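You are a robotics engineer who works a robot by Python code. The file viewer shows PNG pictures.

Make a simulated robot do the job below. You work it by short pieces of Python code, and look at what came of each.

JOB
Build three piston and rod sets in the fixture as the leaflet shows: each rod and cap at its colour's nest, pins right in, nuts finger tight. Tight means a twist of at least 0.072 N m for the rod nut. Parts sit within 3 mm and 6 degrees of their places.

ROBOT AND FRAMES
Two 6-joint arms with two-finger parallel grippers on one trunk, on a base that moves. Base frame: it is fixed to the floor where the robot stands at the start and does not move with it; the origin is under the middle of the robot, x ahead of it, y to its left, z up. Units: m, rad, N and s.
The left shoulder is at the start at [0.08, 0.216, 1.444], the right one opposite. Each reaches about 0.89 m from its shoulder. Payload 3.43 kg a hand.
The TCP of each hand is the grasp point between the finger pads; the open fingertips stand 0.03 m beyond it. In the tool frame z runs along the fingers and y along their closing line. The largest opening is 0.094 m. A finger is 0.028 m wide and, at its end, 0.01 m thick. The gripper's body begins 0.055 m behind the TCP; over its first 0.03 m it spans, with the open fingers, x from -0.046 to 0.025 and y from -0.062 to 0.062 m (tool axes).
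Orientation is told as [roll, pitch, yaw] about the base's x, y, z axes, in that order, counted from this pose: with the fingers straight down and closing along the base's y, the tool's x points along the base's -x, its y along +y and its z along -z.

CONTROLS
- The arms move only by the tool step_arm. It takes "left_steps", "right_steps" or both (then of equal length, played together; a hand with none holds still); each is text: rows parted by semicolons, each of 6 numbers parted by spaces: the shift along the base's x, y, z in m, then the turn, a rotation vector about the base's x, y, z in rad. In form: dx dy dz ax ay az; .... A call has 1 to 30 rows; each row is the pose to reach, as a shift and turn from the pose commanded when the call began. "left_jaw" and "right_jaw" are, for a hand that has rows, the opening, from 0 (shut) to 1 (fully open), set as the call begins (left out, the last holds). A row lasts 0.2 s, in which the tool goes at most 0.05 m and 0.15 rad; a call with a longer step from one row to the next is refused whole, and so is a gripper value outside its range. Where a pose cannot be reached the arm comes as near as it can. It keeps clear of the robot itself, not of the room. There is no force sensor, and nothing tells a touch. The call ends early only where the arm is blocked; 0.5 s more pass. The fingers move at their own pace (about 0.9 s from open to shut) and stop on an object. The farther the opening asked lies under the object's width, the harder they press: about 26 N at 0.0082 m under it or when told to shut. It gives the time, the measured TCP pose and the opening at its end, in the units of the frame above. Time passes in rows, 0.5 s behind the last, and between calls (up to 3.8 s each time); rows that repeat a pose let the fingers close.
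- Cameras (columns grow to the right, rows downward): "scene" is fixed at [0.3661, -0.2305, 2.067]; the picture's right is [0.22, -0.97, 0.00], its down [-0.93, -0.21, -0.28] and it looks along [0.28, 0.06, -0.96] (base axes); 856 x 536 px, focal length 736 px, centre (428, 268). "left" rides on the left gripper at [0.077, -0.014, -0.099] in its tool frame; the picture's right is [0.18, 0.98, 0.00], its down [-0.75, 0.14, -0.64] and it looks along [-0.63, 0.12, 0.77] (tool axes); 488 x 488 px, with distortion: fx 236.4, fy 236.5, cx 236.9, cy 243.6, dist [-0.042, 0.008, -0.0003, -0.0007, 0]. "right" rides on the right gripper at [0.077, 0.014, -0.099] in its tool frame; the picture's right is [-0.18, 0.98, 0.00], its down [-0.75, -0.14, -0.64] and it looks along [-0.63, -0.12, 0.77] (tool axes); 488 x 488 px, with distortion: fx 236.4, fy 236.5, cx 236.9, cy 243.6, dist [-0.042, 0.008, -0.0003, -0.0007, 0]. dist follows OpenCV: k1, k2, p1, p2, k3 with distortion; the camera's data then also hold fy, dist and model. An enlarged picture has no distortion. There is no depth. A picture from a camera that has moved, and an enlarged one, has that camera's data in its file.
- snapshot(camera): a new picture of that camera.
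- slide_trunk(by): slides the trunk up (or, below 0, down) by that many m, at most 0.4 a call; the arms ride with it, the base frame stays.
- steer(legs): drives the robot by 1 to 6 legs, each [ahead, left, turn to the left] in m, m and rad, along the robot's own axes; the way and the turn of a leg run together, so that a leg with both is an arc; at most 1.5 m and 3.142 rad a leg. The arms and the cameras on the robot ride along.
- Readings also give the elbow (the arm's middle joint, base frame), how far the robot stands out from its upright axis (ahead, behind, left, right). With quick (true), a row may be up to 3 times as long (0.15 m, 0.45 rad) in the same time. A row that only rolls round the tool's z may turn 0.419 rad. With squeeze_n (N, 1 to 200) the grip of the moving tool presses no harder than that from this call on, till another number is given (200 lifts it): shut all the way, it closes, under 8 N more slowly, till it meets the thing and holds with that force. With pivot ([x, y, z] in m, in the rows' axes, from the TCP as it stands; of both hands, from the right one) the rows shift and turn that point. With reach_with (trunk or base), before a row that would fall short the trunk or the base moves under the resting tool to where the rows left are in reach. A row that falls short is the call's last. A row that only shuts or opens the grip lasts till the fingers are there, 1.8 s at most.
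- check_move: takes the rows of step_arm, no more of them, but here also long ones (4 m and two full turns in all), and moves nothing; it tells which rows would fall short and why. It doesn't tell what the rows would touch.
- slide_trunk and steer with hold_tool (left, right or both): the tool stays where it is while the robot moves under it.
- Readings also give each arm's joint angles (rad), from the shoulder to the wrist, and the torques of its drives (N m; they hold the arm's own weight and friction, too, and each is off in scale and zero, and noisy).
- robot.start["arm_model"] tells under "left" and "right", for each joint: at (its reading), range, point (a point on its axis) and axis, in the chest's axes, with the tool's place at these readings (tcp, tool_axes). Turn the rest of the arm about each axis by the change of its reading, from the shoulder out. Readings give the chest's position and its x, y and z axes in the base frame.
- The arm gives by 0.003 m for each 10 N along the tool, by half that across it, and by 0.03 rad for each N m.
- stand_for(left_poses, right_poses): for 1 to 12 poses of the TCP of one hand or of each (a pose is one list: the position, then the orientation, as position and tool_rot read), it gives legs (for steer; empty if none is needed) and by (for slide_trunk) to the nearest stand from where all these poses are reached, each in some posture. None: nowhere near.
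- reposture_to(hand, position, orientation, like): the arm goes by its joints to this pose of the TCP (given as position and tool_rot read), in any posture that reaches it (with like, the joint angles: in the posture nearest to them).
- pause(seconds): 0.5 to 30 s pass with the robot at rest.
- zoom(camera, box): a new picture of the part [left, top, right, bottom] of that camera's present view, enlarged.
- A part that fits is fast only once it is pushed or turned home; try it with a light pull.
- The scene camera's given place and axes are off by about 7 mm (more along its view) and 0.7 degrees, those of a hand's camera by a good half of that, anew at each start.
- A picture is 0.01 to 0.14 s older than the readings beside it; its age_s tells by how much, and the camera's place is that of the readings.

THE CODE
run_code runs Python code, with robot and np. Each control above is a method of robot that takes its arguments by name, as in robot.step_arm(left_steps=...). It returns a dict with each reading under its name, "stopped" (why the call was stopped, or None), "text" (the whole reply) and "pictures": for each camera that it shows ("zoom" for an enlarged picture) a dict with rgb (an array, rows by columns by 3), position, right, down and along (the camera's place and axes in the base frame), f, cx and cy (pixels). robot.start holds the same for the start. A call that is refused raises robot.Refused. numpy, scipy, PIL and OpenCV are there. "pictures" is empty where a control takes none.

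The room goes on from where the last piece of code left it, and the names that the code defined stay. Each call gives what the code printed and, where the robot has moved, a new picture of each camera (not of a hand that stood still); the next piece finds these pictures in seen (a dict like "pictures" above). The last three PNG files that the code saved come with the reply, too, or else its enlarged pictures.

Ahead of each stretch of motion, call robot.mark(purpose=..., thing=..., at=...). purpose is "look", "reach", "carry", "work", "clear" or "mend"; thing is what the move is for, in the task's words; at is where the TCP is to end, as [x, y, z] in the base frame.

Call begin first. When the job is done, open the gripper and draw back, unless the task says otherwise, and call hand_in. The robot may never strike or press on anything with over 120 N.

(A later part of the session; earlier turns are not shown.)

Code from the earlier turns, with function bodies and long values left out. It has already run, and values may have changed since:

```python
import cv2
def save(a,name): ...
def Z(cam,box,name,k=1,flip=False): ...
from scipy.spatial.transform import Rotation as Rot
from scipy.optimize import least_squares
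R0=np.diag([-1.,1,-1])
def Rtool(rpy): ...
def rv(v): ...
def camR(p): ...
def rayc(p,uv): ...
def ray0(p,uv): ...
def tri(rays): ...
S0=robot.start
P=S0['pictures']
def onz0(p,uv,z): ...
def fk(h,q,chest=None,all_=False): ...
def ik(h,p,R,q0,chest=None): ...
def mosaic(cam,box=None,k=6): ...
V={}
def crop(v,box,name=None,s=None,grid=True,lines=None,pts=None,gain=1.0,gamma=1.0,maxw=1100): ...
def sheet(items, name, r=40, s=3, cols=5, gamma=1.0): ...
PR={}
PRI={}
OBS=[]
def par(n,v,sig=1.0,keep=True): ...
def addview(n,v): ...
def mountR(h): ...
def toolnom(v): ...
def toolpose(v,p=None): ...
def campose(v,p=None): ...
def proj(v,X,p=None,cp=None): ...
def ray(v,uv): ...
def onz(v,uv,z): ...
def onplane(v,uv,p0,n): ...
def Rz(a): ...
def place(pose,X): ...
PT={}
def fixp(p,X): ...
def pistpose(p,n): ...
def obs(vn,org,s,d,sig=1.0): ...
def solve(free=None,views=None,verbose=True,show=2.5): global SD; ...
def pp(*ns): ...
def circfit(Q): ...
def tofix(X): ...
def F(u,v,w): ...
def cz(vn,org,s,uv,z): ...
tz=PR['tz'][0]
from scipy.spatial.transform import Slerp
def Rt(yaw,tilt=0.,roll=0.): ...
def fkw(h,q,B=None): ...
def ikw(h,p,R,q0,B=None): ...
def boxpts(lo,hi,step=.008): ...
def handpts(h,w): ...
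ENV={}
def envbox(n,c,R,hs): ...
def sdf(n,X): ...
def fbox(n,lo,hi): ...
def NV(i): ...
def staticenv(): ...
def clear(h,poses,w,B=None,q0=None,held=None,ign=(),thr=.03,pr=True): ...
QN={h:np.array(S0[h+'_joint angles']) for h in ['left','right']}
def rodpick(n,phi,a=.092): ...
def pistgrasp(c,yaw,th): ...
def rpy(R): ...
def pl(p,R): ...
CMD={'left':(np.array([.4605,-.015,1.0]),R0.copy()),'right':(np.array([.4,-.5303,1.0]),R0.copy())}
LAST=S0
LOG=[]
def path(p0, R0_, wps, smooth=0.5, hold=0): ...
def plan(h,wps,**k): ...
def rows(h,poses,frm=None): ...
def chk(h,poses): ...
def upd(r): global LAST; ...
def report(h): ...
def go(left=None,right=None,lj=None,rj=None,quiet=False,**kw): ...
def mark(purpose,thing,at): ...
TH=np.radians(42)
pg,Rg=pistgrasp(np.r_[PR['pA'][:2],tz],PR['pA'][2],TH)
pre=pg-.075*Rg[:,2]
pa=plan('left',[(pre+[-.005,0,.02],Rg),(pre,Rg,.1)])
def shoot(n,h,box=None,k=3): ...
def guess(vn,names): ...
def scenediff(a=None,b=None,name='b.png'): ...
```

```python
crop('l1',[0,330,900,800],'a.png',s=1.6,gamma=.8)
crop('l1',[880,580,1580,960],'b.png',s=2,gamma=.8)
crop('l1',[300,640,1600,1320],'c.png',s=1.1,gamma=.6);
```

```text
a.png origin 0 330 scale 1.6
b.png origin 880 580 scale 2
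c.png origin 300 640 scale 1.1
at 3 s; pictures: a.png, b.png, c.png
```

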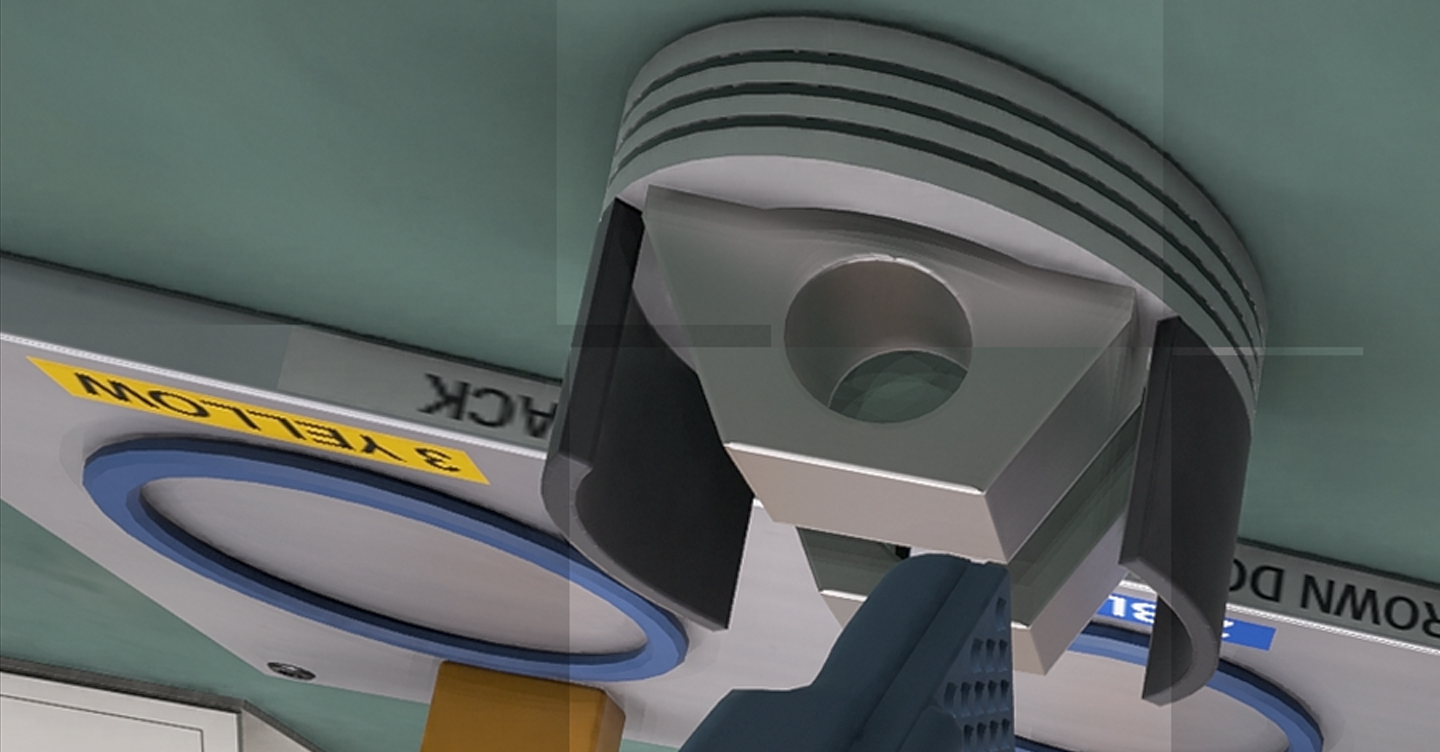

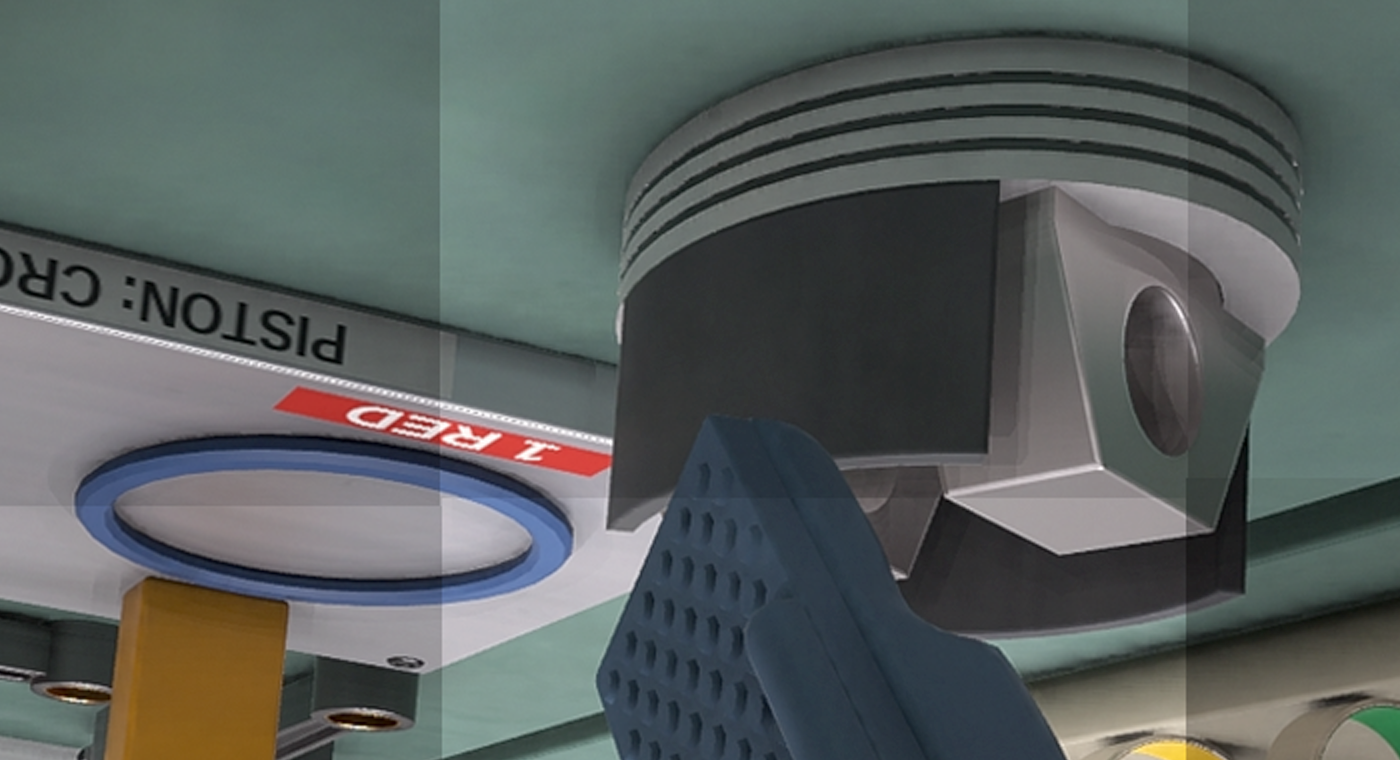

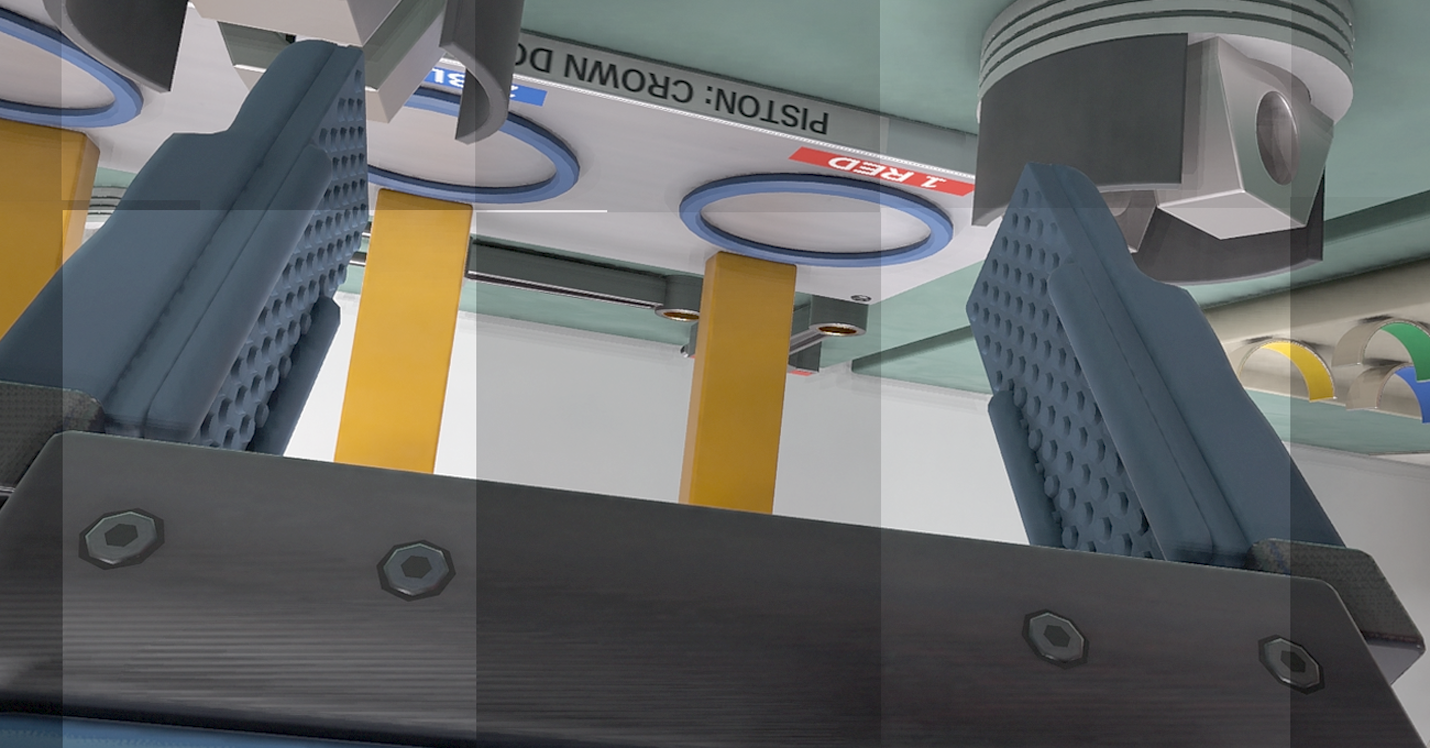

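```python
# keep the old place of piston A for the start view
par('pO',PR['pA']); 
for j,(sg,i) in enumerate([(-1,1),(-1,0),(1,0),(1,1)]):
    for sd,s in [('L',1),('R',-1)]: PT[f'pO{j}{sd}']=lambda p,sg=sg,i=i,s=s: place(pistpose(p,'pO'),[sg*p['boss'][i],s*p['boss'][2],p['boss'][3]])
OBS[:]=[(v,n.replace('pA','pO') if v=='l0' else n,u,s) for v,n,u,s in OBS]
PR['pA']=np.array([.485,-.01,.25])
obs('s1',(950,1950),.85,dict(pA3L=(719,184),pA3R=(807,182),pA2L=(718,243),pA2R=(807,241),pA1L=(717,314),pA1R=(807,312),pA0L=(716,374),pA0R=(806,372)))
obs('l1',(0,330),1.6,dict(pA0R=(723,442),pA0L=(986,491),pA1R=(773,521),pA1L=(1006,564),pA2R=(818,590),pA2L=(1030,627),pA3L=(1044,675),scrBR=(291,670),yBR=(25,356),yTR=(72,395),yBL=(463,449),yTL=(491,484),bBL=(1276,626),bTL=(1270,651)))
obs('l1',(880,580),2,dict(pB0R=(1103,466),pB0L=(1215,529),pB1L=(1060,555),pB1R=(944,495),scrBL=(405,662),rBR=(299,387),rTR=(274,408),rTL=(592,476)))
par('tip',[.0125,.030,0.],[.002,.0007,.0007]); par('gs',[.016,.045,.025,-.065],[.01,.01,.01,.01])
for sd,s in [('p',1),('m',-1)]:
    for xd,x in [('u',1),('d',-1)]: PT['Tt'+sd+xd]=lambda p,v,s=s,x=x: np.array([x*p['tip'][0],s*(v['w']/2+p['tip'][2]),p['tip'][1]])
    for i in (1,2): PT[f'Ts{sd}{i}']=lambda p,v,s=s,i=i: np.array([p['gs'][0],s*p['gs'][i],p['gs'][3]])
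for n in ['l0','r0','l1']: V[n]['w']=.094
obs('l1',(300,640),1.1,dict(Ttmu=(363,47),Ttpu=(1028,164),Ttpd=(967,305),Ttmd=(368,225),Tsm1=(121,537),Tsm2=(415,570),Tsp2=(1055,638),Tsp1=(1291,663)),1.5)
obs('r0',(0,0),.6,dict(Ttmu=(410,475),Ttmd=(443,555),Tsm2=(407,757),Tsp2=(802,720),Tsp1=(987,702)),2)
obs('r0',(900,650),1.2,dict(Ttpu=(505,39),Ttpd=(491,233)),2)
solve(); pp('c_scene','c_left','c_right','v_l0','v_l1','v_r0','fix','pitch','fork','tz','boss','pA','pB','pC','tray','nuth','tip','gs')
```

```text
rms 1.65 n 134
   s0 pB0R [-1.7 -2.3]
   s0 pB1R [-0.5 -4. ]
   s0 pB2L [-1.2  4.8]
   s0 pB3L [1.4 4.7]
   l0 scrFL [2.8 0.2]
   l0 pB2R [-3.1  0.4]
   s1 pA3L [4.5 0.5]
   s1 pA3R [6.1 1.1]
   s1 pA2L [3.4 0.2]
   s1 pA2R [4.3 0.8]
   l1 pA1L [ 2.5 -1.5]
   l1 pA2R [5.5 2.6]
   l1 pA2L [3.4 2.1]
   l1 pA3L [5.6 1.8]
   l1 scrBR [7.7 1.8]
   l1 yBL [-5.5 -0.2]
   l1 yTL [-5.8 -1.5]
   l1 bBL [-5.4 -0.7]
   l1 bTL [-5.6 -2.3]
   l1 scrBL [7.4 2.3]
   l1 rBR [-2.1 -2. ]
   l1 Ttmu [-0.4  5.4]
   l1 Ttpd [0.1 4.4]
c_scene [ 0.0027  0.0011  0.0196  0.004  -0.0018 -0.0016] +- [0.0021 0.0032 0.0024 0.0028 0.0017 0.0017]
c_left [ 0.0031  0.0032 -0.0035  0.002  -0.005   0.0069] +- [0.0003 0.0005 0.0011 0.002  0.0019 0.0011]
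c_right [-0.0074  0.0022  0.0033  0.0032 -0.0019 -0.0098] +- [0.0002 0.0005 0.0011 0.0027 0.002  0.002 ]
v_l0 [-0.001  -0.0017  0.0007  0.0012 -0.0006  0.0029] +- [0.0006 0.0006 0.0006 0.0013 0.0013 0.0012]
v_l1 [-0.0002  0.0019 -0.0007 -0.0021  0.0013 -0.005 ] +- [0.0006 0.0006 0.0007 0.0011 0.0013 0.0013]
v_r0 [ 0.0012 -0.0001  0.0001 -0.0001 -0.0005  0.0001] +- [0.0007 0.0008 0.0008 0.0015 0.0015 0.0014]
fix [0.6183 0.0244 0.8733 0.1451] +- [0.0011 0.0007 0.0011 0.0018]
pitch [0.1336] +- [0.0003]
fork [0.081  0.0623 0.046  0.1535] +- [0.0007 0.0007 0.0002 0.0011]
tz [0.8608] +- [0.0028]
boss [0.0108 0.0287 0.0137 0.0462] +- [0.0001 0.0001 0.0001 0.0027]
pA [ 0.4871 -0.0136  0.2439] +- [0.001  0.0006 0.0039]
pB [ 0.4579  0.1666 -0.2336] +- [0.001  0.0009 0.0033]
pC [ 0.8652 -0.0652  0.7452] +- [0.0016 0.0009 0.0045]
tray [ 0.5242 -0.4095  0.8654  0.146 ] +- [0.0012 0.0007 0.0019 0.0019]
nuth [0.0126] +- [0.0006]
tip [ 0.0133  0.0301 -0.0001] +- [0.0002 0.0007 0.0004]
gs [ 0.0276  0.0357  0.0195 -0.0649] +- [0.001  0.0007 0.0004 0.001 ]
at 3 s; pictures: none, as the robot has not moved
```

```python
bak=dict(PR)
for n in ['l0','l1','r0']: PRI['v_'+n]=(np.zeros(6),np.array([.01]*3+[.02]*3))
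solve(); pp('c_scene','c_left','c_right','v_l0','v_l1','v_r0','fix','pitch','fork','tz','boss','pA','pB','pC','tray','nuth','tip','gs')
```

```text
rms 1.64 n 134
   s0 pB1R [-0.  -3.7]
   s0 pB2L [-1.2  5.1]
   s0 pB3L [1.3 4.7]
   s1 pA3L [3.4 0.1]
   s1 pA3R [5.2 0.7]
   s1 pA2R [3.3 0.5]
   l1 pA0L [-2.7 -0.1]
   l1 pA2R [5.2 2.1]
   l1 pA2L [3.  1.6]
   l1 pA3L [5.6 1.2]
   l1 scrBR [11.1  1.4]
   l1 yBL [-5.2  0.1]
   l1 yTL [-5.3 -1.4]
   l1 bBL [-5.9 -0.4]
   l1 bTL [-5.8 -2.1]
   l1 pB0R [-3.  -0.3]
   l1 scrBL [9.4 2.9]
   l1 rBR [-2.4 -1.6]
   l1 rTL [2.9 0.1]
   l1 Ttmu [-0.1  3.8]
   l1 Ttmd [ 0.4 -5.2]
c_scene [ 0.0013 -0.0019  0.0047  0.0025 -0.0013 -0.0006] +- [0.0039 0.0043 0.0081 0.0033 0.0025 0.0061]
c_left [ 0.0016  0.0024 -0.0037 -0.0045  0.0037  0.0074] +- [0.0005 0.0007 0.0016 0.0034 0.0031 0.0016]
c_right [-0.0067  0.0017  0.0034  0.0008 -0.0059 -0.0094] +- [0.0003 0.0007 0.0015 0.0035 0.0024 0.0022]
v_l0 [-0.0031 -0.0005  0.0014  0.0027  0.0051  0.0037] +- [0.0046 0.0043 0.0056 0.0032 0.0048 0.0069]
v_l1 [-0.0047  0.0069 -0.0013 -0.008   0.0023 -0.0206] +- [0.0049 0.0044 0.0063 0.0018 0.0041 0.007 ]
v_r0 [-0.0019 -0.0035  0.0033  0.0029 -0.0006  0.0053] +- [0.005  0.0052 0.0062 0.0073 0.0087 0.0082]
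fix [0.6186 0.028  0.872  0.144 ] +- [0.0053 0.0047 0.007  0.0064]
pitch [0.1355] +- [0.0013]
fork [0.0823 0.0633 0.0466 0.1557] +- [0.001  0.0009 0.0005 0.002 ]
tz [0.8617] +- [0.0075]
boss [0.0109 0.0292 0.0139 0.0439] +- [0.0001 0.0003 0.0001 0.0039]
pA [ 0.4857 -0.0099  0.2415] +- [0.0047 0.0044 0.0072]
pB [ 0.4562  0.1725 -0.2322] +- [0.0051 0.0053 0.007 ]
pC [ 0.8689 -0.0629  0.7442] +- [0.0067 0.0051 0.0076]
tray [ 0.5223 -0.4112  0.8675  0.145 ] +- [0.0049 0.0046 0.0076 0.0064]
nuth [0.0121] +- [0.0007]
tip [ 0.0133  0.0301 -0.0001] +- [0.0002 0.0007 0.0005]
gs [ 0.0243  0.0383  0.021  -0.0621] +- [0.0013 0.0009 0.0005 0.0014]
at 3 s; pictures: none, as the robot has not moved
```

```python
def circ(c,r,R=np.eye(3),a0=0,a1=2*np.pi,n=73):
    t=np.linspace(a0,a1,n); return np.array(c)+np.c_[r*np.cos(t),r*np.sin(t),0*t]@R.T
def fixlines(vn):
    L=[]
    for i in (1,2,3):
        v=NV(i); H=PR['fork'][3]
        L+=[circ(F(0,v,0),.0487),circ(F(0,v,.004),.0487),circ(F(0,v,0),.0408)]
        for s in(1,-1): L+=[np.array([F(.062,v+s*.0175,0),F(.062,v+s*.0175,H-.01)]),np.array([F(.062,v+s*.028,H),F(-.0135,v+s*.028,H),F(-.0135,v+s*.0463,H),F(.081,v+s*.0463,H),F(.081,v,H)])]
    return [proj(vn,x) for x in L]
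o=[o for o in OBS if o[0]=='l1' and o[1][0]!='T']
crop('l1',[0,420,1560,1000],'a.png',s=1,gamma=.8,lines=fixlines('l1'),pts=[proj('l1',PT[x[1]](PR)) for x in o])
X=np.array([PT[x[1]](PR) for x in o]); U=np.array([x[2] for x in o]); o0,Rc=campose('l1')
def f(x,k):
    Y=(X-o0-x[:3])@(Rc@rv(x[3:6])); y=Y[:,:2]/Y[:,2:]; v=V['l1']; e=np.r_[x[6:],np.zeros(5-k)]
    return (np.c_[y[:,0]*v['f']*(1+e[0])+v['cx']+e[2]*1000,y[:,1]*v['f']*(1+e[1])+v['cy']+e[3]*1000]-U).ravel()
for k in [0,2,4]:
    s=least_squares(f,np.zeros(6+k),args=(k,)); print(k,s.x,np.sqrt((s.fun**2).mean()))
    print({x[1]:tuple(e) for x,e in zip(o,s.fun.reshape(-1,2).round(1).tolist())})
```

```text
a.png origin 0 420 scale 1
0 [ 0.0002 -0.0006  0.0002  0.0007  0.0024  0.0002] 3.2521807444640283
{'pA0R': (1.0, 0.1), 'pA0L': (-1.6, -0.3), 'pA1R': (2.2, -1.4), 'pA1L': (2.4, -1.9), 'pA2R': (5.5, 2.0), 'pA2L': (3.4, 1.6), 'pA3L': (5.8, 1.3), 'scrBR': (9.1, 1.5), 'yBR': (-2.3, -0.6), 'yTR': (-1.1, -0.8), 'yBL': (-6.0, -0.0), 'yTL': (-6.1, -1.5), 'bBL': (-6.1, -0.2), 'bTL': (-6.1, -1.9), 'pB0R': (-3.2, -0.2), 'pB0L': (-0.0, 1.6), 'pB1L': (1.3, 0.4), 'pB1R': (-1.5, 0.2), 'scrBL': (8.3, 3.3), 'rBR': (-2.8, -1.3), 'rTR': (-2.2, -0.5), 'rTL': (2.2, 0.5)}
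2 [ 0.0002  0.      0.0019 -0.0029  0.0027 -0.0082  0.0008 -0.0462] 3.089606244525509
{'pA0R': (0.9, 0.2), 'pA0L': (-1.5, 0.0), 'pA1R': (2.0, -2.2), 'pA1L': (2.3, -2.5), 'pA2R': (5.3, 0.2), 'pA2L': (3.3, 0.0), 'pA3L': (5.6, -1.0), 'scrBR': (8.6, -1.6), 'yBR': (-2.6, 1.0), 'yTR': (-1.4, 0.3), 'yBL': (-5.9, 1.6), 'yTL': (-6.0, -0.4), 'bBL': (-5.6, 1.4), 'bTL': (-5.6, -0.7), 'pB0R': (-3.2, 0.5), 'pB0L': (-0.1, 1.8), 'pB1L': (1.1, -0.1), 'pB1R': (-1.5, -0.0), 'scrBL': (8.0, 0.8), 'rBR': (-2.3, 0.2), 'rTR': (-1.7, 0.7), 'rTL': (2.6, 1.5)}
4 [ 0.0172  0.0035 -0.0063  0.2495  0.0608  0.0015 -0.0569 -0.0562  0.0467 -0.2369] 1.749247336918227
{'pA0R': (-2.5, -1.0), 'pA0L': (-0.1, -0.2), 'pA1R': (-1.9, -2.4), 'pA1L': (2.7, -2.0), 'pA2R': (0.8, 0.9), 'pA2L': (2.6, 1.2), 'pA3L': (4.2, 0.7), 'scrBR': (-0.9, -1.0), 'yBR': (0.4, 0.9), 'yTR': (0.2, 0.1), 'yBL': (0.4, 2.2), 'yTL': (-1.0, 0.0), 'bBL': (-1.6, 1.3), 'bTL': (-2.1, -0.9), 'pB0R': (-1.7, 0.8), 'pB0L': (-0.5, 1.7), 'pB1L': (2.1, 0.1), 'pB1R': (0.9, 0.6), 'scrBL': (5.1, -0.9), 'rBR': (-2.9, -0.9), 'rTR': (-2.3, -0.6), 'rTL': (-2.2, -0.7)}
at 3 s; pictures: a.png
```

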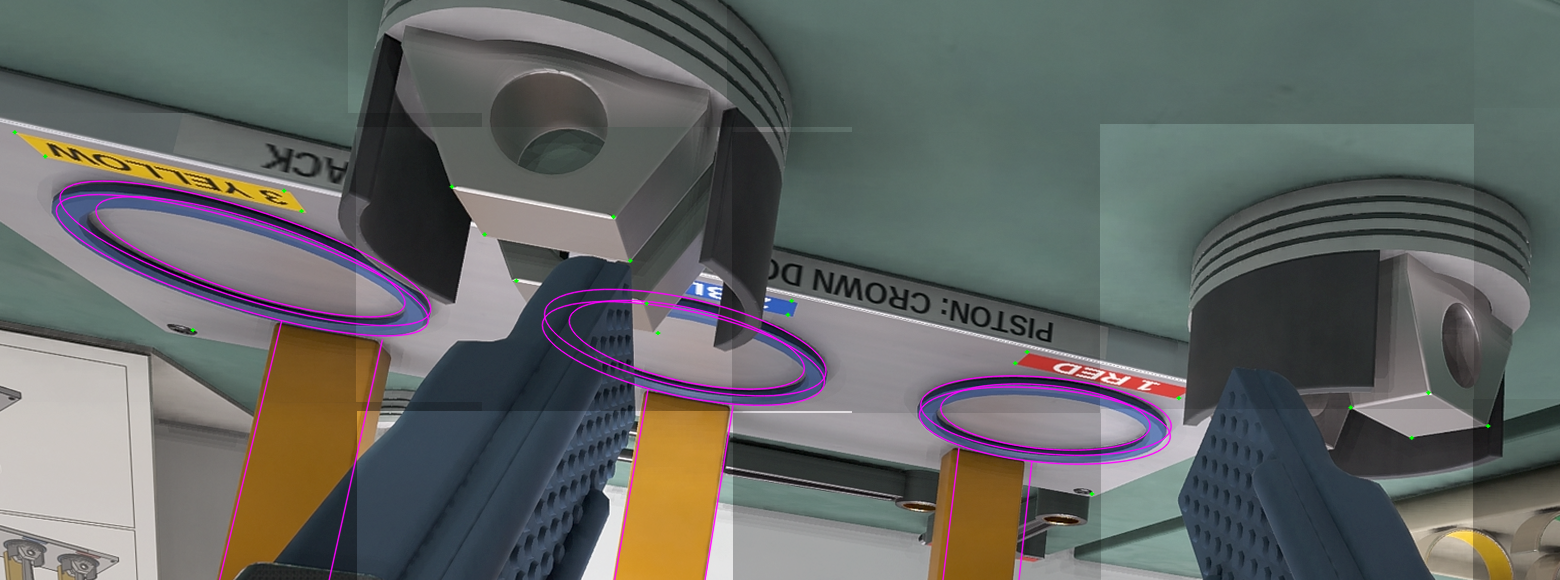

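```python
raw=robot.snapshot(camera='left')['pictures']['left']
K=np.array([[raw['f'],0,raw['cx']-.5],[0,raw['fy'],raw['cy']-.5],[0,0,1]]); v=V['l1']
K2=np.array([[v['f'],0,v['cx']-.5],[0,v['f'],v['cy']-.5],[0,0,1]])
m1,m2=cv2.initUndistortRectifyMap(K,raw['dist'],None,K2,(1952,1952),cv2.CV_32FC1)
u=cv2.remap(raw['rgb'],m1,m2,cv2.INTER_CUBIC)
g1=cv2.cvtColor(u,cv2.COLOR_RGB2GRAY).astype(np.float32); g2=cv2.GaussianBlur(cv2.cvtColor(v['rgb'],cv2.COLOR_RGB2GRAY).astype(np.float32),(0,0),2)
for x,y in [(180,740),(180,600),(550,540),(780,740),(1100,800),(1080,910),(1450,760),(410,1130),(1260,1220),(1750,950)]:
    r=cv2.matchTemplate(g1[y-70:y+70,x-70:x+70],g2[y-50:y+50,x-50:x+50],cv2.TM_CCOEFF_NORMED); j=np.unravel_index(r.argmax(),r.shape); print((x,y),j[1]-20,j[0]-20,r.max().round(2))
sel=np.array([x[1][0]!='p' for x in o]); X0,U0=X,U; X,U=X0[sel],U0[sel]
s=least_squares(f,np.zeros(6),args=(0,)); print(s.x,np.sqrt((s.fun**2).mean())); print(s.fun.reshape(-1,2).round(1).tolist())
X,U=X0,U0; print(f(s.x,0).reshape(-1,2).round(1).tolist())
```

```text
(180, 740) 1 1 0.97
(180, 600) 1 1 0.95
(550, 540) 0 0 0.9
(780, 740) 0 1 0.98
(1100, 800) -1 1 0.9
(1080, 910) -1 1 0.93
(1450, 760) 1 0 0.72
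(410, 1130) -1 0 0.86
(1260, 1220) 1 0 0.85
(1750, 950) 1 0 0.96
[-0.0002 -0.0102  0.0004 -0.0059  0.0259  0.0049] 0.6091615977159988
[[-0.4, 0.2], [-0.0, -0.4], [0.1, -0.7], [0.9, 1.3], [-0.6, -0.4], [0.4, 1.3], [-0.6, -0.7], [1.0, -0.1], [-0.3, -0.5], [-0.4, -0.1], [0.0, 0.0]]
[[30.4, 8.0], [26.3, 7.5], [26.3, 4.7], [25.3, 4.1], [24.6, 6.4], [21.7, 5.9], [20.8, 4.4], [-0.4, 0.2], [-0.0, -0.4], [0.1, -0.7], [0.9, 1.3], [-0.6, -0.4], [0.4, 1.3], [-0.6, -0.7], [-2.2, 2.8], [-3.4, 2.9], [-0.6, 1.0], [0.7, 2.2], [1.0, -0.1], [-0.3, -0.5], [-0.4, -0.1], [0.0, 0.0]]
at 3 s; pictures: none, as the robot has not moved
```

```python
PR.update(bak)
for n in ['l0','l1','r0']: PRI['v_'+n]=(np.zeros(6),np.array([.0008]*3+[.0015]*3))
keepA=[o for o in OBS if o[1][:2]=='pA']; OBS[:]=[o for o in OBS if o[1][:2]!='pA']
solve(); pp('c_scene','c_left','c_right','v_l0','v_l1','v_r0','fix','pitch','fork','tz','boss','pB','tip','gs')
for n in sorted({o[1] for o in keepA}):
    rs=[ray(o[0],o[2]) for o in keepA if o[1]==n]
    if len(rs)>1: print(n,tri(rs))
shoot('s2','scene',[270,345,350,415],6)
crop('s2',[1620,2070,2100,2490],'a.png',s=1.6,pts=[o[2] for o in keepA if o[0]=='s1']);
```

```text
rms 0.86 n 119
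   s0 pB0L [-0.8  2.5]
   s0 pB1R [ 0.6 -3.6]
   s0 pB2L [-1.5  4.8]
   s0 pB3L [0.9 4.2]
   l1 Ttmu [0.  4.2]
   l1 Ttmd [ 0.3 -4.8]
c_scene [-0.0054 -0.0052  0.0124  0.0005  0.004   0.0021] +- [0.0021 0.0033 0.0024 0.0028 0.0016 0.0017]
c_left [ 0.0013  0.0029 -0.0049 -0.0035  0.0056  0.0084] +- [0.0003 0.0005 0.0011 0.0021 0.0019 0.0011]
c_right [-0.0066  0.0021  0.0023  0.0013 -0.0066 -0.0097] +- [0.0003 0.0005 0.0011 0.0027 0.002  0.0019]
v_l0 [ 0.0004 -0.0004  0.0001  0.0004  0.0003 -0.0004] +- [0.0006 0.0006 0.0006 0.0013 0.0013 0.0012]
v_l1 [-0.0005  0.0002 -0.0002  0.0005  0.0002  0.0003] +- [0.0006 0.0006 0.0007 0.0011 0.0013 0.0013]
v_r0 [ 0.     -0.      0.0001  0.0001 -0.0001  0.0001] +- [0.0007 0.0008 0.0008 0.0015 0.0015 0.0014]
fix [0.6201 0.0269 0.8741 0.1413] +- [0.0011 0.0007 0.0011 0.0017]
pitch [0.1343] +- [0.0003]
fork [0.081  0.0623 0.0461 0.1566] +- [0.0007 0.0007 0.0002 0.0011]
tz [0.8614] +- [0.0028]
boss [0.0109 0.029  0.0138 0.0451] +- [0.0001 0.0001 0.0001 0.0027]
pB [ 0.4598  0.1712 -0.2324] +- [0.0011 0.0009 0.0032]
tip [0.0134 0.03   0.0002] +- [0.0002 0.0007 0.0004]
gs [ 0.0236  0.0391  0.0215 -0.0623] +- [0.0009 0.0007 0.0004 0.001 ]
pA0L (array([ 0.4567, -0.006 ,  0.9079]), [np.float64(0.002426952858934158), np.float64(0.002426952858934116)])
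pA0R (array([ 0.4628, -0.0326,  0.9083]), [np.float64(0.002637102881343383), np.float64(0.0026371028813433803)])
pA1L (array([ 0.4742, -0.0018,  0.9085]), [np.float64(0.0026235553591694373), np.float64(0.002623555359169393)])
pA1R (array([ 0.4805, -0.0282,  0.9086]), [np.float64(0.002594468341496726), np.float64(0.002594468341496766)])
pA2L (array([0.4952, 0.0037, 0.9079]), [np.float64(0.002817057327780711), np.float64(0.002817057327780763)])
pA2R (array([ 0.5014, -0.023 ,  0.9082]), [np.float64(0.0030634732137446736), np.float64(0.0030634732137447113)])
pA3L (array([0.5128, 0.008 , 0.9082]), [np.float64(0.003016683052700893), np.float64(0.003016683052700904)])
a.png origin 1620 2070 scale 1.6
at 3 s; pictures: a.png
```

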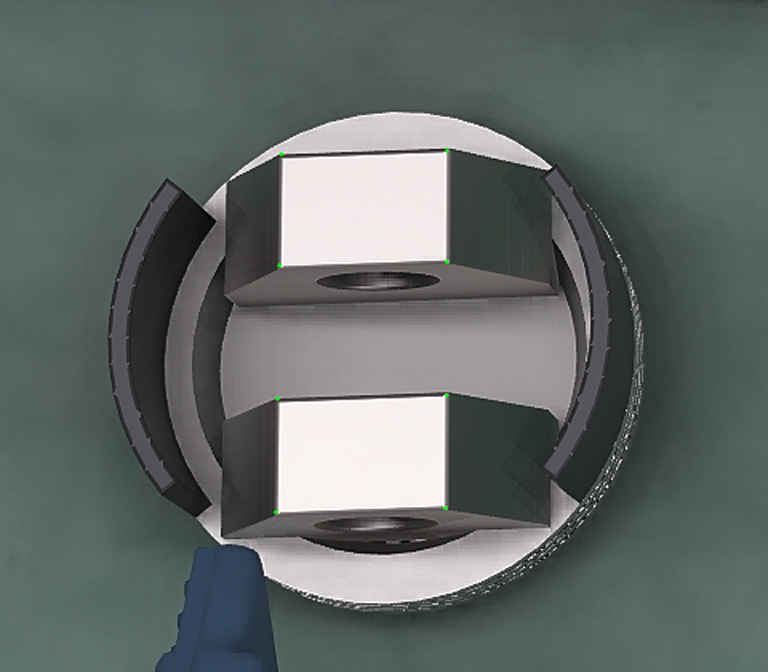

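```python
shoot('l2','left',[60,70,220,200],4)
q=np.array([onz('s1',o[2],PR['tz'][0]+PR['boss'][3]) for o in keepA if o[0]=='s1'])
PR['v_l2']=PR['v_l1'].copy()
crop('l2',[250,300,900,820],'a.png',s=1.5,gamma=.8,pts=[o[2] for o in keepA if o[0]=='l1'],lines=[proj('l2',q[[0,1,3,2,0]]),proj('l2',q[[4,5,7,6,4]])]);
```

```text
l2 camera-derived tcp err [ 0.9 -2.   0.4] [ 1.9  3.9 -4.8]
a.png origin 250 300 scale 1.5
at 3 s; pictures: a.png
```

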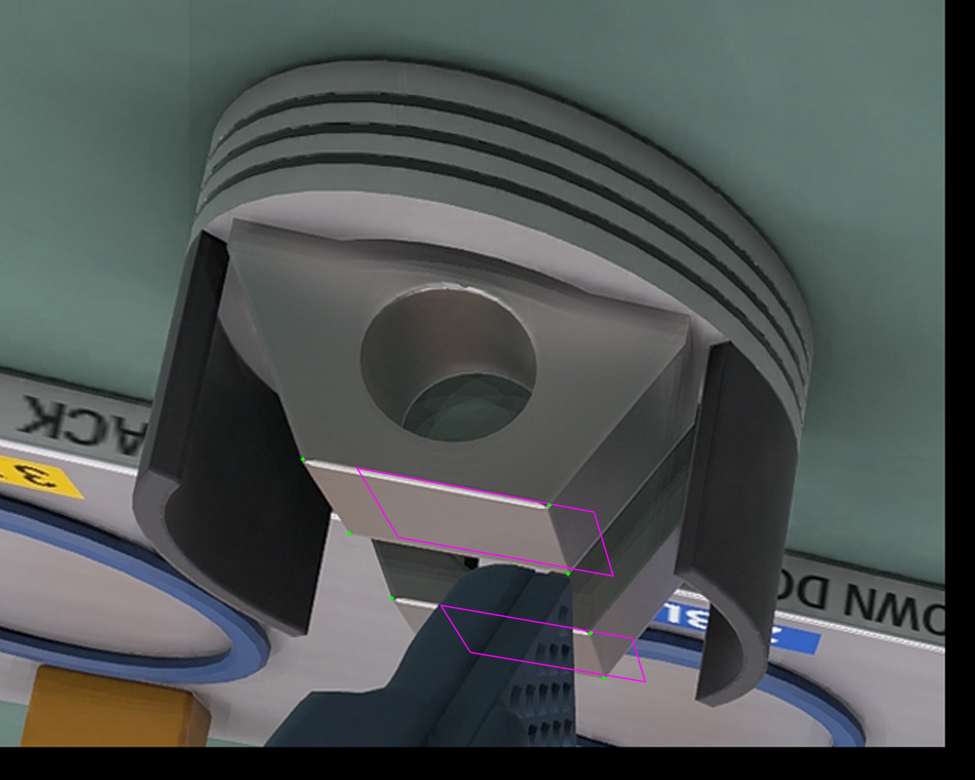

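```python
r=robot.pause(seconds=0.5); upd(r); report('left')
shoot('l2','left',[30,60,220,200],4); shoot('s2','scene',[270,345,380,415],6)
PR['v_l2']=PR['v_l1'].copy()
crop('l2',[120,280,900,820],'a.png',s=1.1,gamma=.8,pts=[o[2] for o in keepA if o[0]=='l1'])
crop('s2',[1620,2070,2280,2490],'b.png',s=1.3,pts=[o[2] for o in keepA if o[0]=='s1']);
```

```text
left t 3.1 stop None pos [0.4035, 0.0379, 0.9597] err mm [ 1.  -0.4  0.2] rot mrad [ 2.  4. -4.] w 0.0941 chest [0.0001, -0.0006, 1.4429]
l2 camera-derived tcp err [ 0.8 -2.1  0.4] [ 1.8  4.3 -5.1]
a.png origin 120 280 scale 1.1
b.png origin 1620 2070 scale 1.3
at 3 s; pictures: scene, a.png, b.png
```

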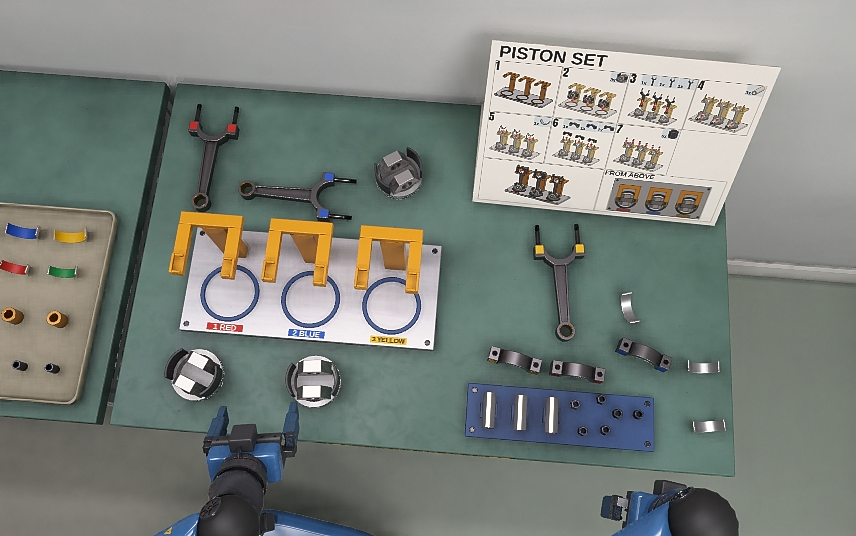

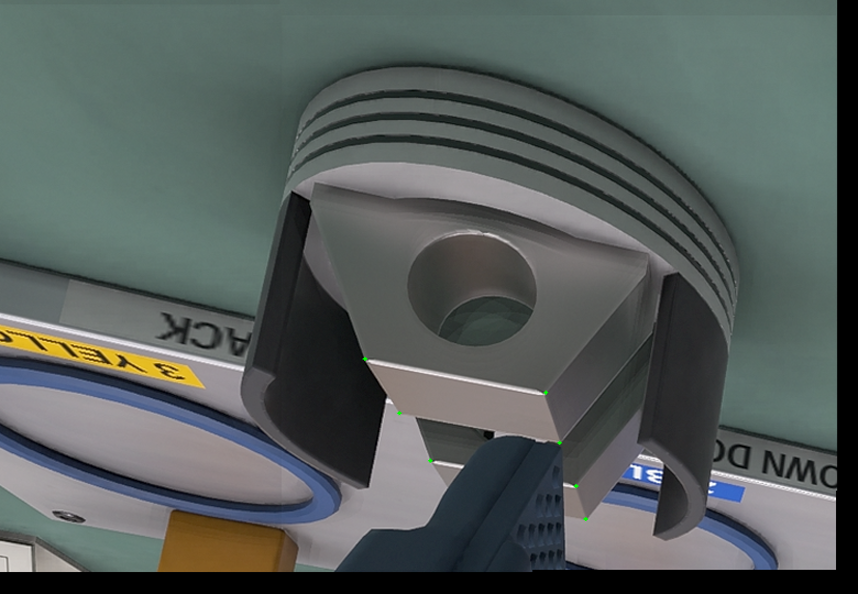

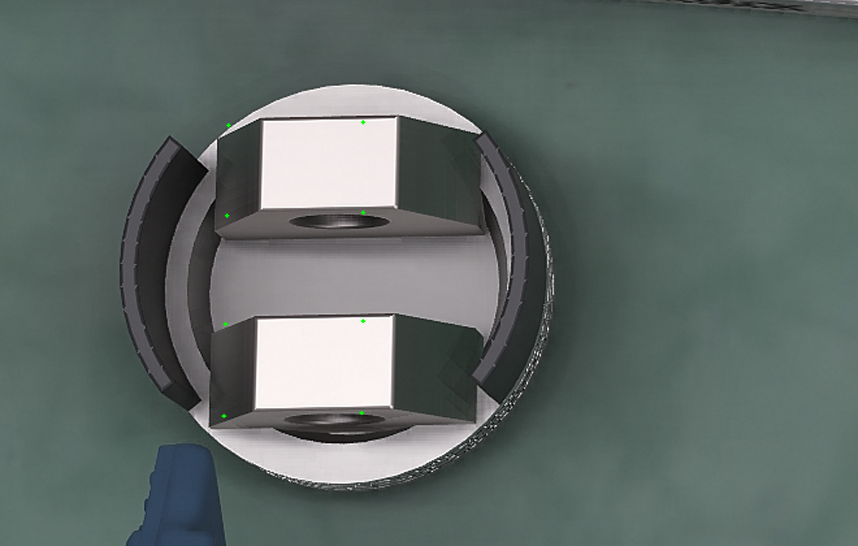

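```python
OBS+= [o for o in keepA if o[0]=='l1']
obs('s2',(1620,2070),1.3,dict(pA3L=(260,119),pA3R=(399,116),pA2L=(259,209),pA2R=(397,206),pA1L=(256,317),pA1R=(395,314),pA0L=(254,409),pA0R=(393,407)))
OBS[:]=[o for o in OBS if not(o[0]=='s0' and o[1] in('pB1R','pB2L','pB3L'))]
PR['pA']=np.array([.487,-.018,.23])
solve(); pp('c_scene','c_left','v_l1','fix','pitch','fork','tz','boss','pA','pB','pC')
tz=PR['tz'][0]
def pistlines(pose):
    b=PR['boss']; L=[]; Rp=Rz(pose[3]) if len(pose)==4 else None
    for sg in(-1,1):
        L.append(np.array([[sg*b[0],b[2],b[3]],[sg*b[1],b[2],b[3]],[sg*b[1],-b[2],b[3]],[sg*b[0],-b[2],b[3]],[sg*b[0],b[2],b[3]]]))
        for i in(0,1): L.append(circ([sg*b[i],0,PD['hole']],PD['rb'],rv([0,np.pi/2,0])))
    L+=[circ([0,0,0],PD['r']),circ([0,0,PD['land']],PD['r'])]
    return L
PD=dict(hole=.0305,rb=.0102,r=.04,land=.016)
pz=pistpose(PR,'pA'); n=Rz(pz[3])[:,0]
for nm,uv in [('holeL',(784,335)),('holeR',(973,345)),('holeT',(885,257)),('holeB',(875,422))]:
    print(nm,((onplane('l1',np.array([0,330])+np.array(uv)/1.6,pz[:3]-n*PR['boss'][1],n)-pz[:3])@Rz(pz[3])*1000).round(1))
crop('l2',[300,300,860,800],'a.png',s=1.8,gamma=.8,lines=[proj('l1',place(pz,x)) for x in pistlines(pz)]);
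```

```text
rms 0.71 n 131
   s0 pB0L [-0.8  2.9]
   l0 pO1L [-1.3  2.1]
   l1 Ttmu [0.  4.1]
   l1 Ttmd [ 0.3 -4.8]
c_scene [-0.0056 -0.0045  0.0124  0.0011  0.0042  0.0021] +- [0.002  0.0032 0.0024 0.0028 0.0016 0.0017]
c_left [ 0.0013  0.0029 -0.0047 -0.003   0.0058  0.0083] +- [0.0003 0.0005 0.0011 0.0019 0.0019 0.0011]
v_l1 [-0.0005  0.0003 -0.0002  0.0003  0.0005  0.0002] +- [0.0006 0.0006 0.0007 0.001  0.0013 0.0013]
fix [0.6202 0.0269 0.8739 0.1414] +- [0.0011 0.0007 0.001  0.0017]
pitch [0.1343] +- [0.0003]
fork [0.0809 0.0622 0.0461 0.1567] +- [0.0007 0.0007 0.0002 0.0011]
tz [0.8612] +- [0.0028]
boss [0.0108 0.029  0.0139 0.0452] +- [0.0001 0.0001 0.0001 0.0027]
pA [ 0.491  -0.015   0.2419] +- [0.001  0.0006 0.0031]
pB [ 0.4597  0.1712 -0.231 ] +- [0.001  0.0009 0.0034]
pC [ 0.8686 -0.0639  0.741 ] +- [0.0016 0.0009 0.0045]
holeL [-29. -10.  31.]
holeR [-29.   10.   27.7]
holeT [-29.   -1.1  19.2]
holeB [-29.    1.1  39.2]
a.png origin 300 300 scale 1.8
at 3 s; pictures: a.png
```

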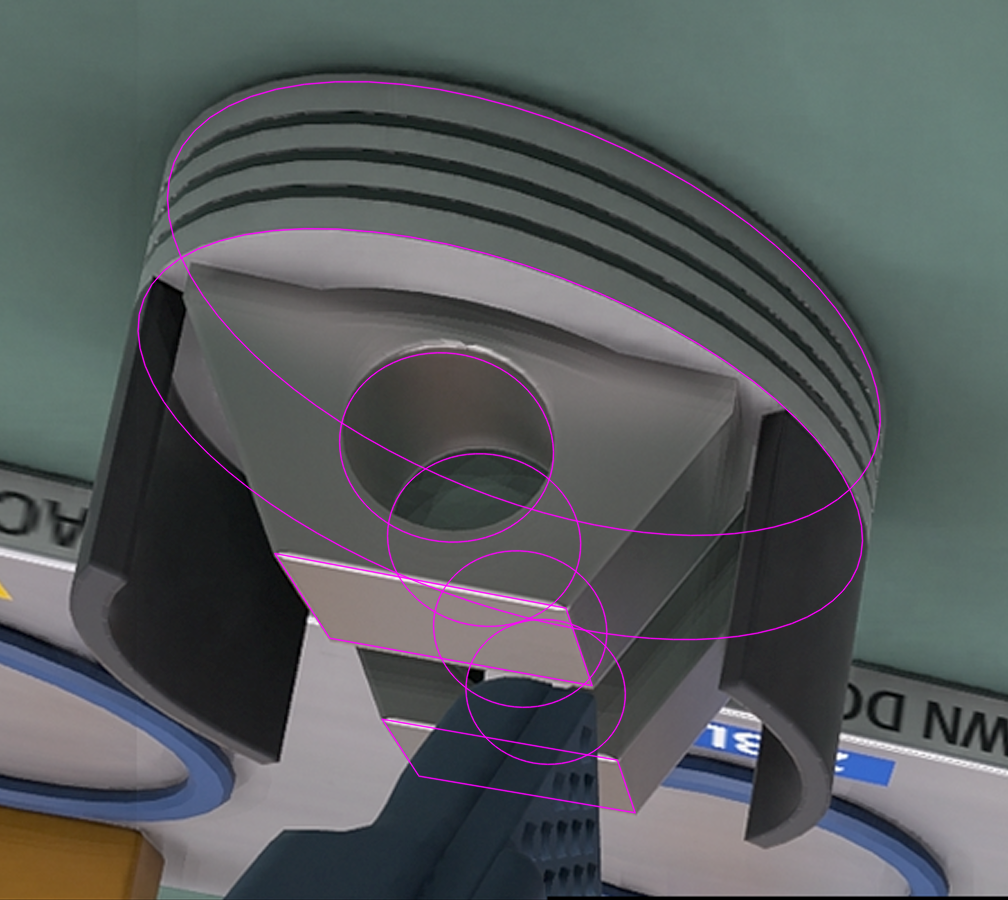

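```python
PRI['boss']=(np.array([.011,.029,.014,.046]),np.array([.001,.001,.001,.0003])); solve(verbose=False); tz=PR['tz'][0]; PD.update(hole=.030,rb=.010,land=.0168); print(tz)
staticenv()
for n in 'ABC': envbox('p'+n,np.r_[PR['p'+n][:2],tz+.023],np.eye(3),[.04,.023])
pg,Rg=pistgrasp(np.r_[PR['pA'][:2],tz],PR['pA'][2],TH)
pa=plan('left',[(pg-.06*Rg[:,2],Rg,.15),(pg,Rg,.1)])
clear('left',pa,.094)
mark('reach','piston',pg)
go(left=pa)
shoot('l3','left',[100,60,400,300],4)
crop('l3',[400,240,1600,1200],'a.png',s=1,gamma=.8,lines=[proj('l3',place(pistpose(PR,'pA'),x)) for x in pistlines(pz)]);
```

```text
0.8603677759560675
left ik err 0.0 q end [-0.79  0.06  1.54 -0.65 -1.24  1.13] max dq 0.08 lim margin [1.   0.99 0.62 2.21 0.56 1.87]
   finger-pA 7@7, finger-table 11@7
left t 4.9 stop None pos [0.4803, -0.0188, 0.9028] err mm [ 1.  -0.9  0.1] rot mrad [-4. -2.  2.] w 0.0941 chest [0.0002, -0.0007, 1.4429]
l3 camera-derived tcp err [-0.1 -1.3  1. ] [-2.6 -3.5 -0.9]
a.png origin 400 240 scale 1
at 5 s; pictures: scene, left, a.png
```

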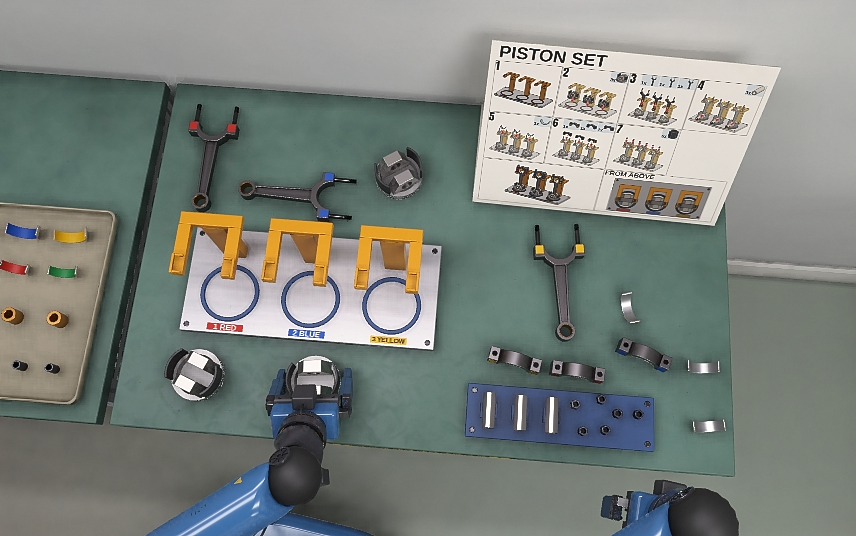

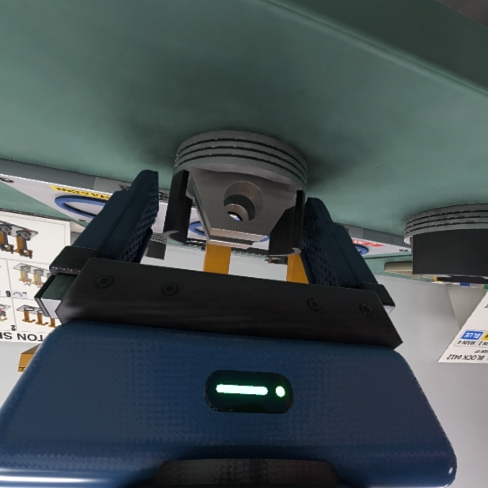

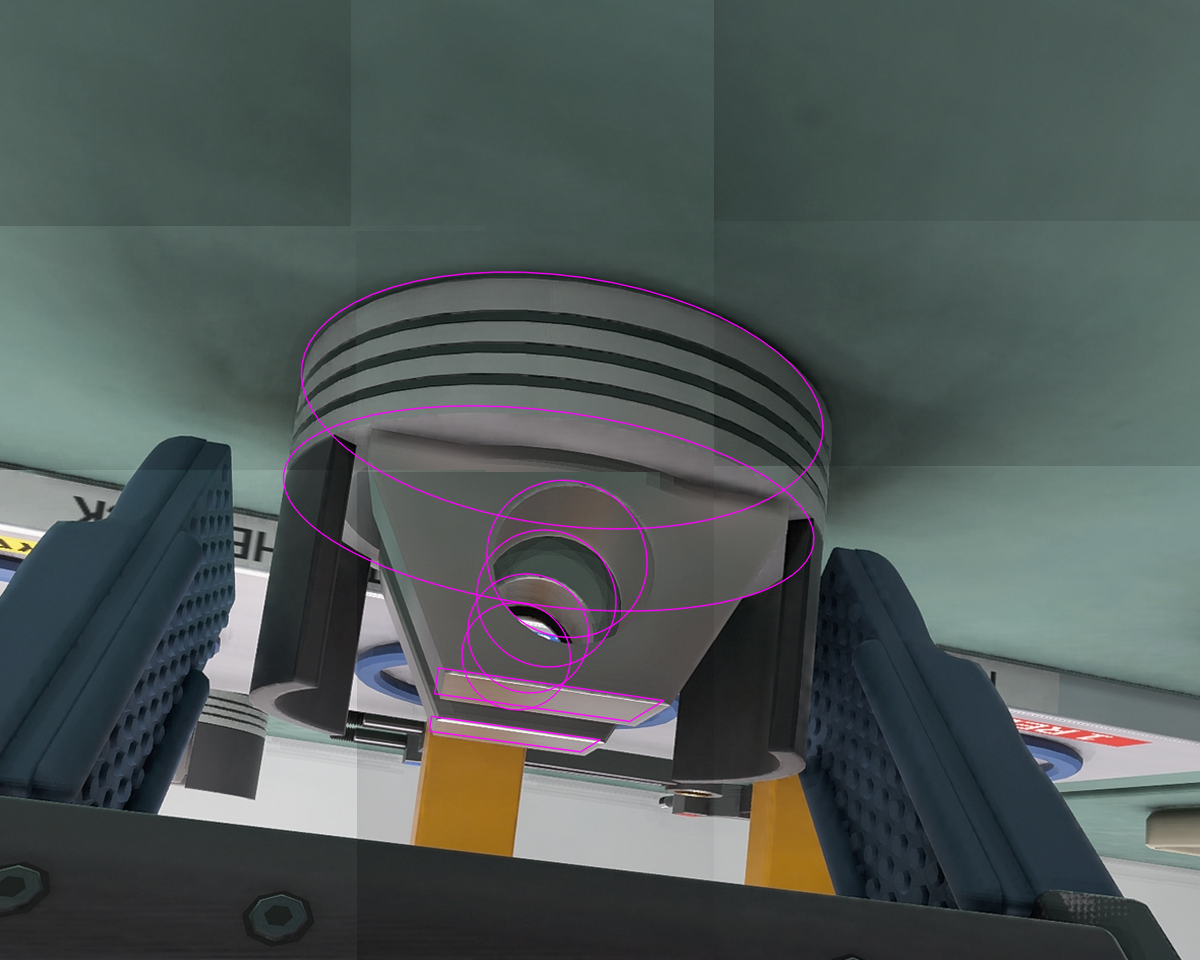

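```python
def grip(h,j,n=1,**kw): 
    return go(**{h:[CMD[h]]*n,('lj' if h=='left' else 'rj'):j},**kw)
grip('left',0)
FY=PR['fix'][3]
def pistheld(p,R,c): 
    t=np.linspace(0,2*np.pi,48); X=np.vstack([np.c_[.04*np.cos(t),.04*np.sin(t),0*t+z] for z in(0,.02,.046)])+c
    return (X-p)@R
held=pistheld(pg,Rg,np.r_[PR['pA'][:2],tz]); del ENV['pA']
ph,Rh=pistgrasp(F(0,NV(2),.009),FY,TH)
pa=plan('left',[(pg+[.005,0,.030],Rg,.1),(ph+[0,0,.006]-.01*Rz(FY)[:,0],Rh,.15),(ph,Rh,.05)])
clear('left',pa,.08,held=held,thr=.025)
if .075<LAST['left_width']<.083:
    mark('carry','piston',ph); go(left=pa)
```

```text
left t 6.1 stop None pos [0.4803, -0.0187, 0.9025] err mm [ 1.  -0.8 -0.2] rot mrad [-4. -2.  0.] w 0.084 chest [0.0002, -0.0012, 1.4429]
left ik err 0.0 q end [-0.49  0.25  1.36 -0.48 -1.04  0.76] max dq 0.08 lim margin [1.08 1.21 0.97 2.21 0.74 1.88]
   held-table 4@0, held-plate 9@8, finger-table 15@0, body-armL2 17@8, body-armR2 17@8, finger-plate 20@8, held-post2 22@8
at 6 s; pictures: scene, left
```

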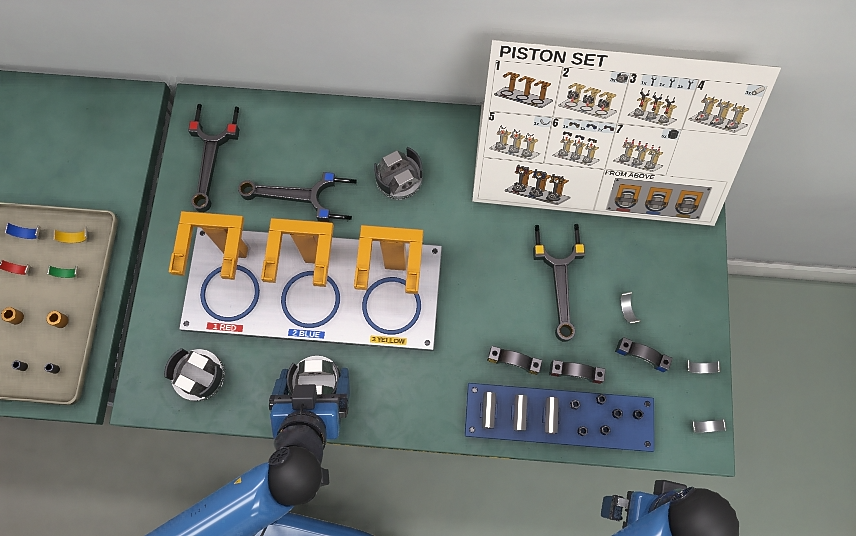

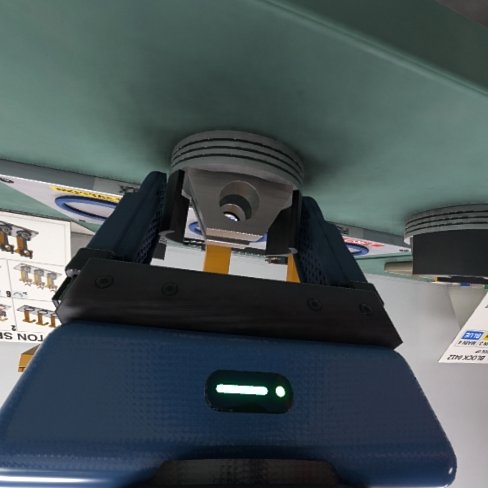

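```python
shoot('l4','left',[120,110,360,290],5)
crop('l4',[620,600,1800,1420],'a.png',s=1.15,gamma=.6,lines=[proj('l4',place(pistpose(PR,'pA'),x)) for x in pistlines(pz)])
Z('scene',[260,340,370,420],'b.png',1.4);
```

```text
l4 camera-derived tcp err [-0.1 -1.1  0.7] [-2.4 -3.2 -2.1]
a.png origin 620 600 scale 1.15
at 6 s; pictures: a.png, b.png
```

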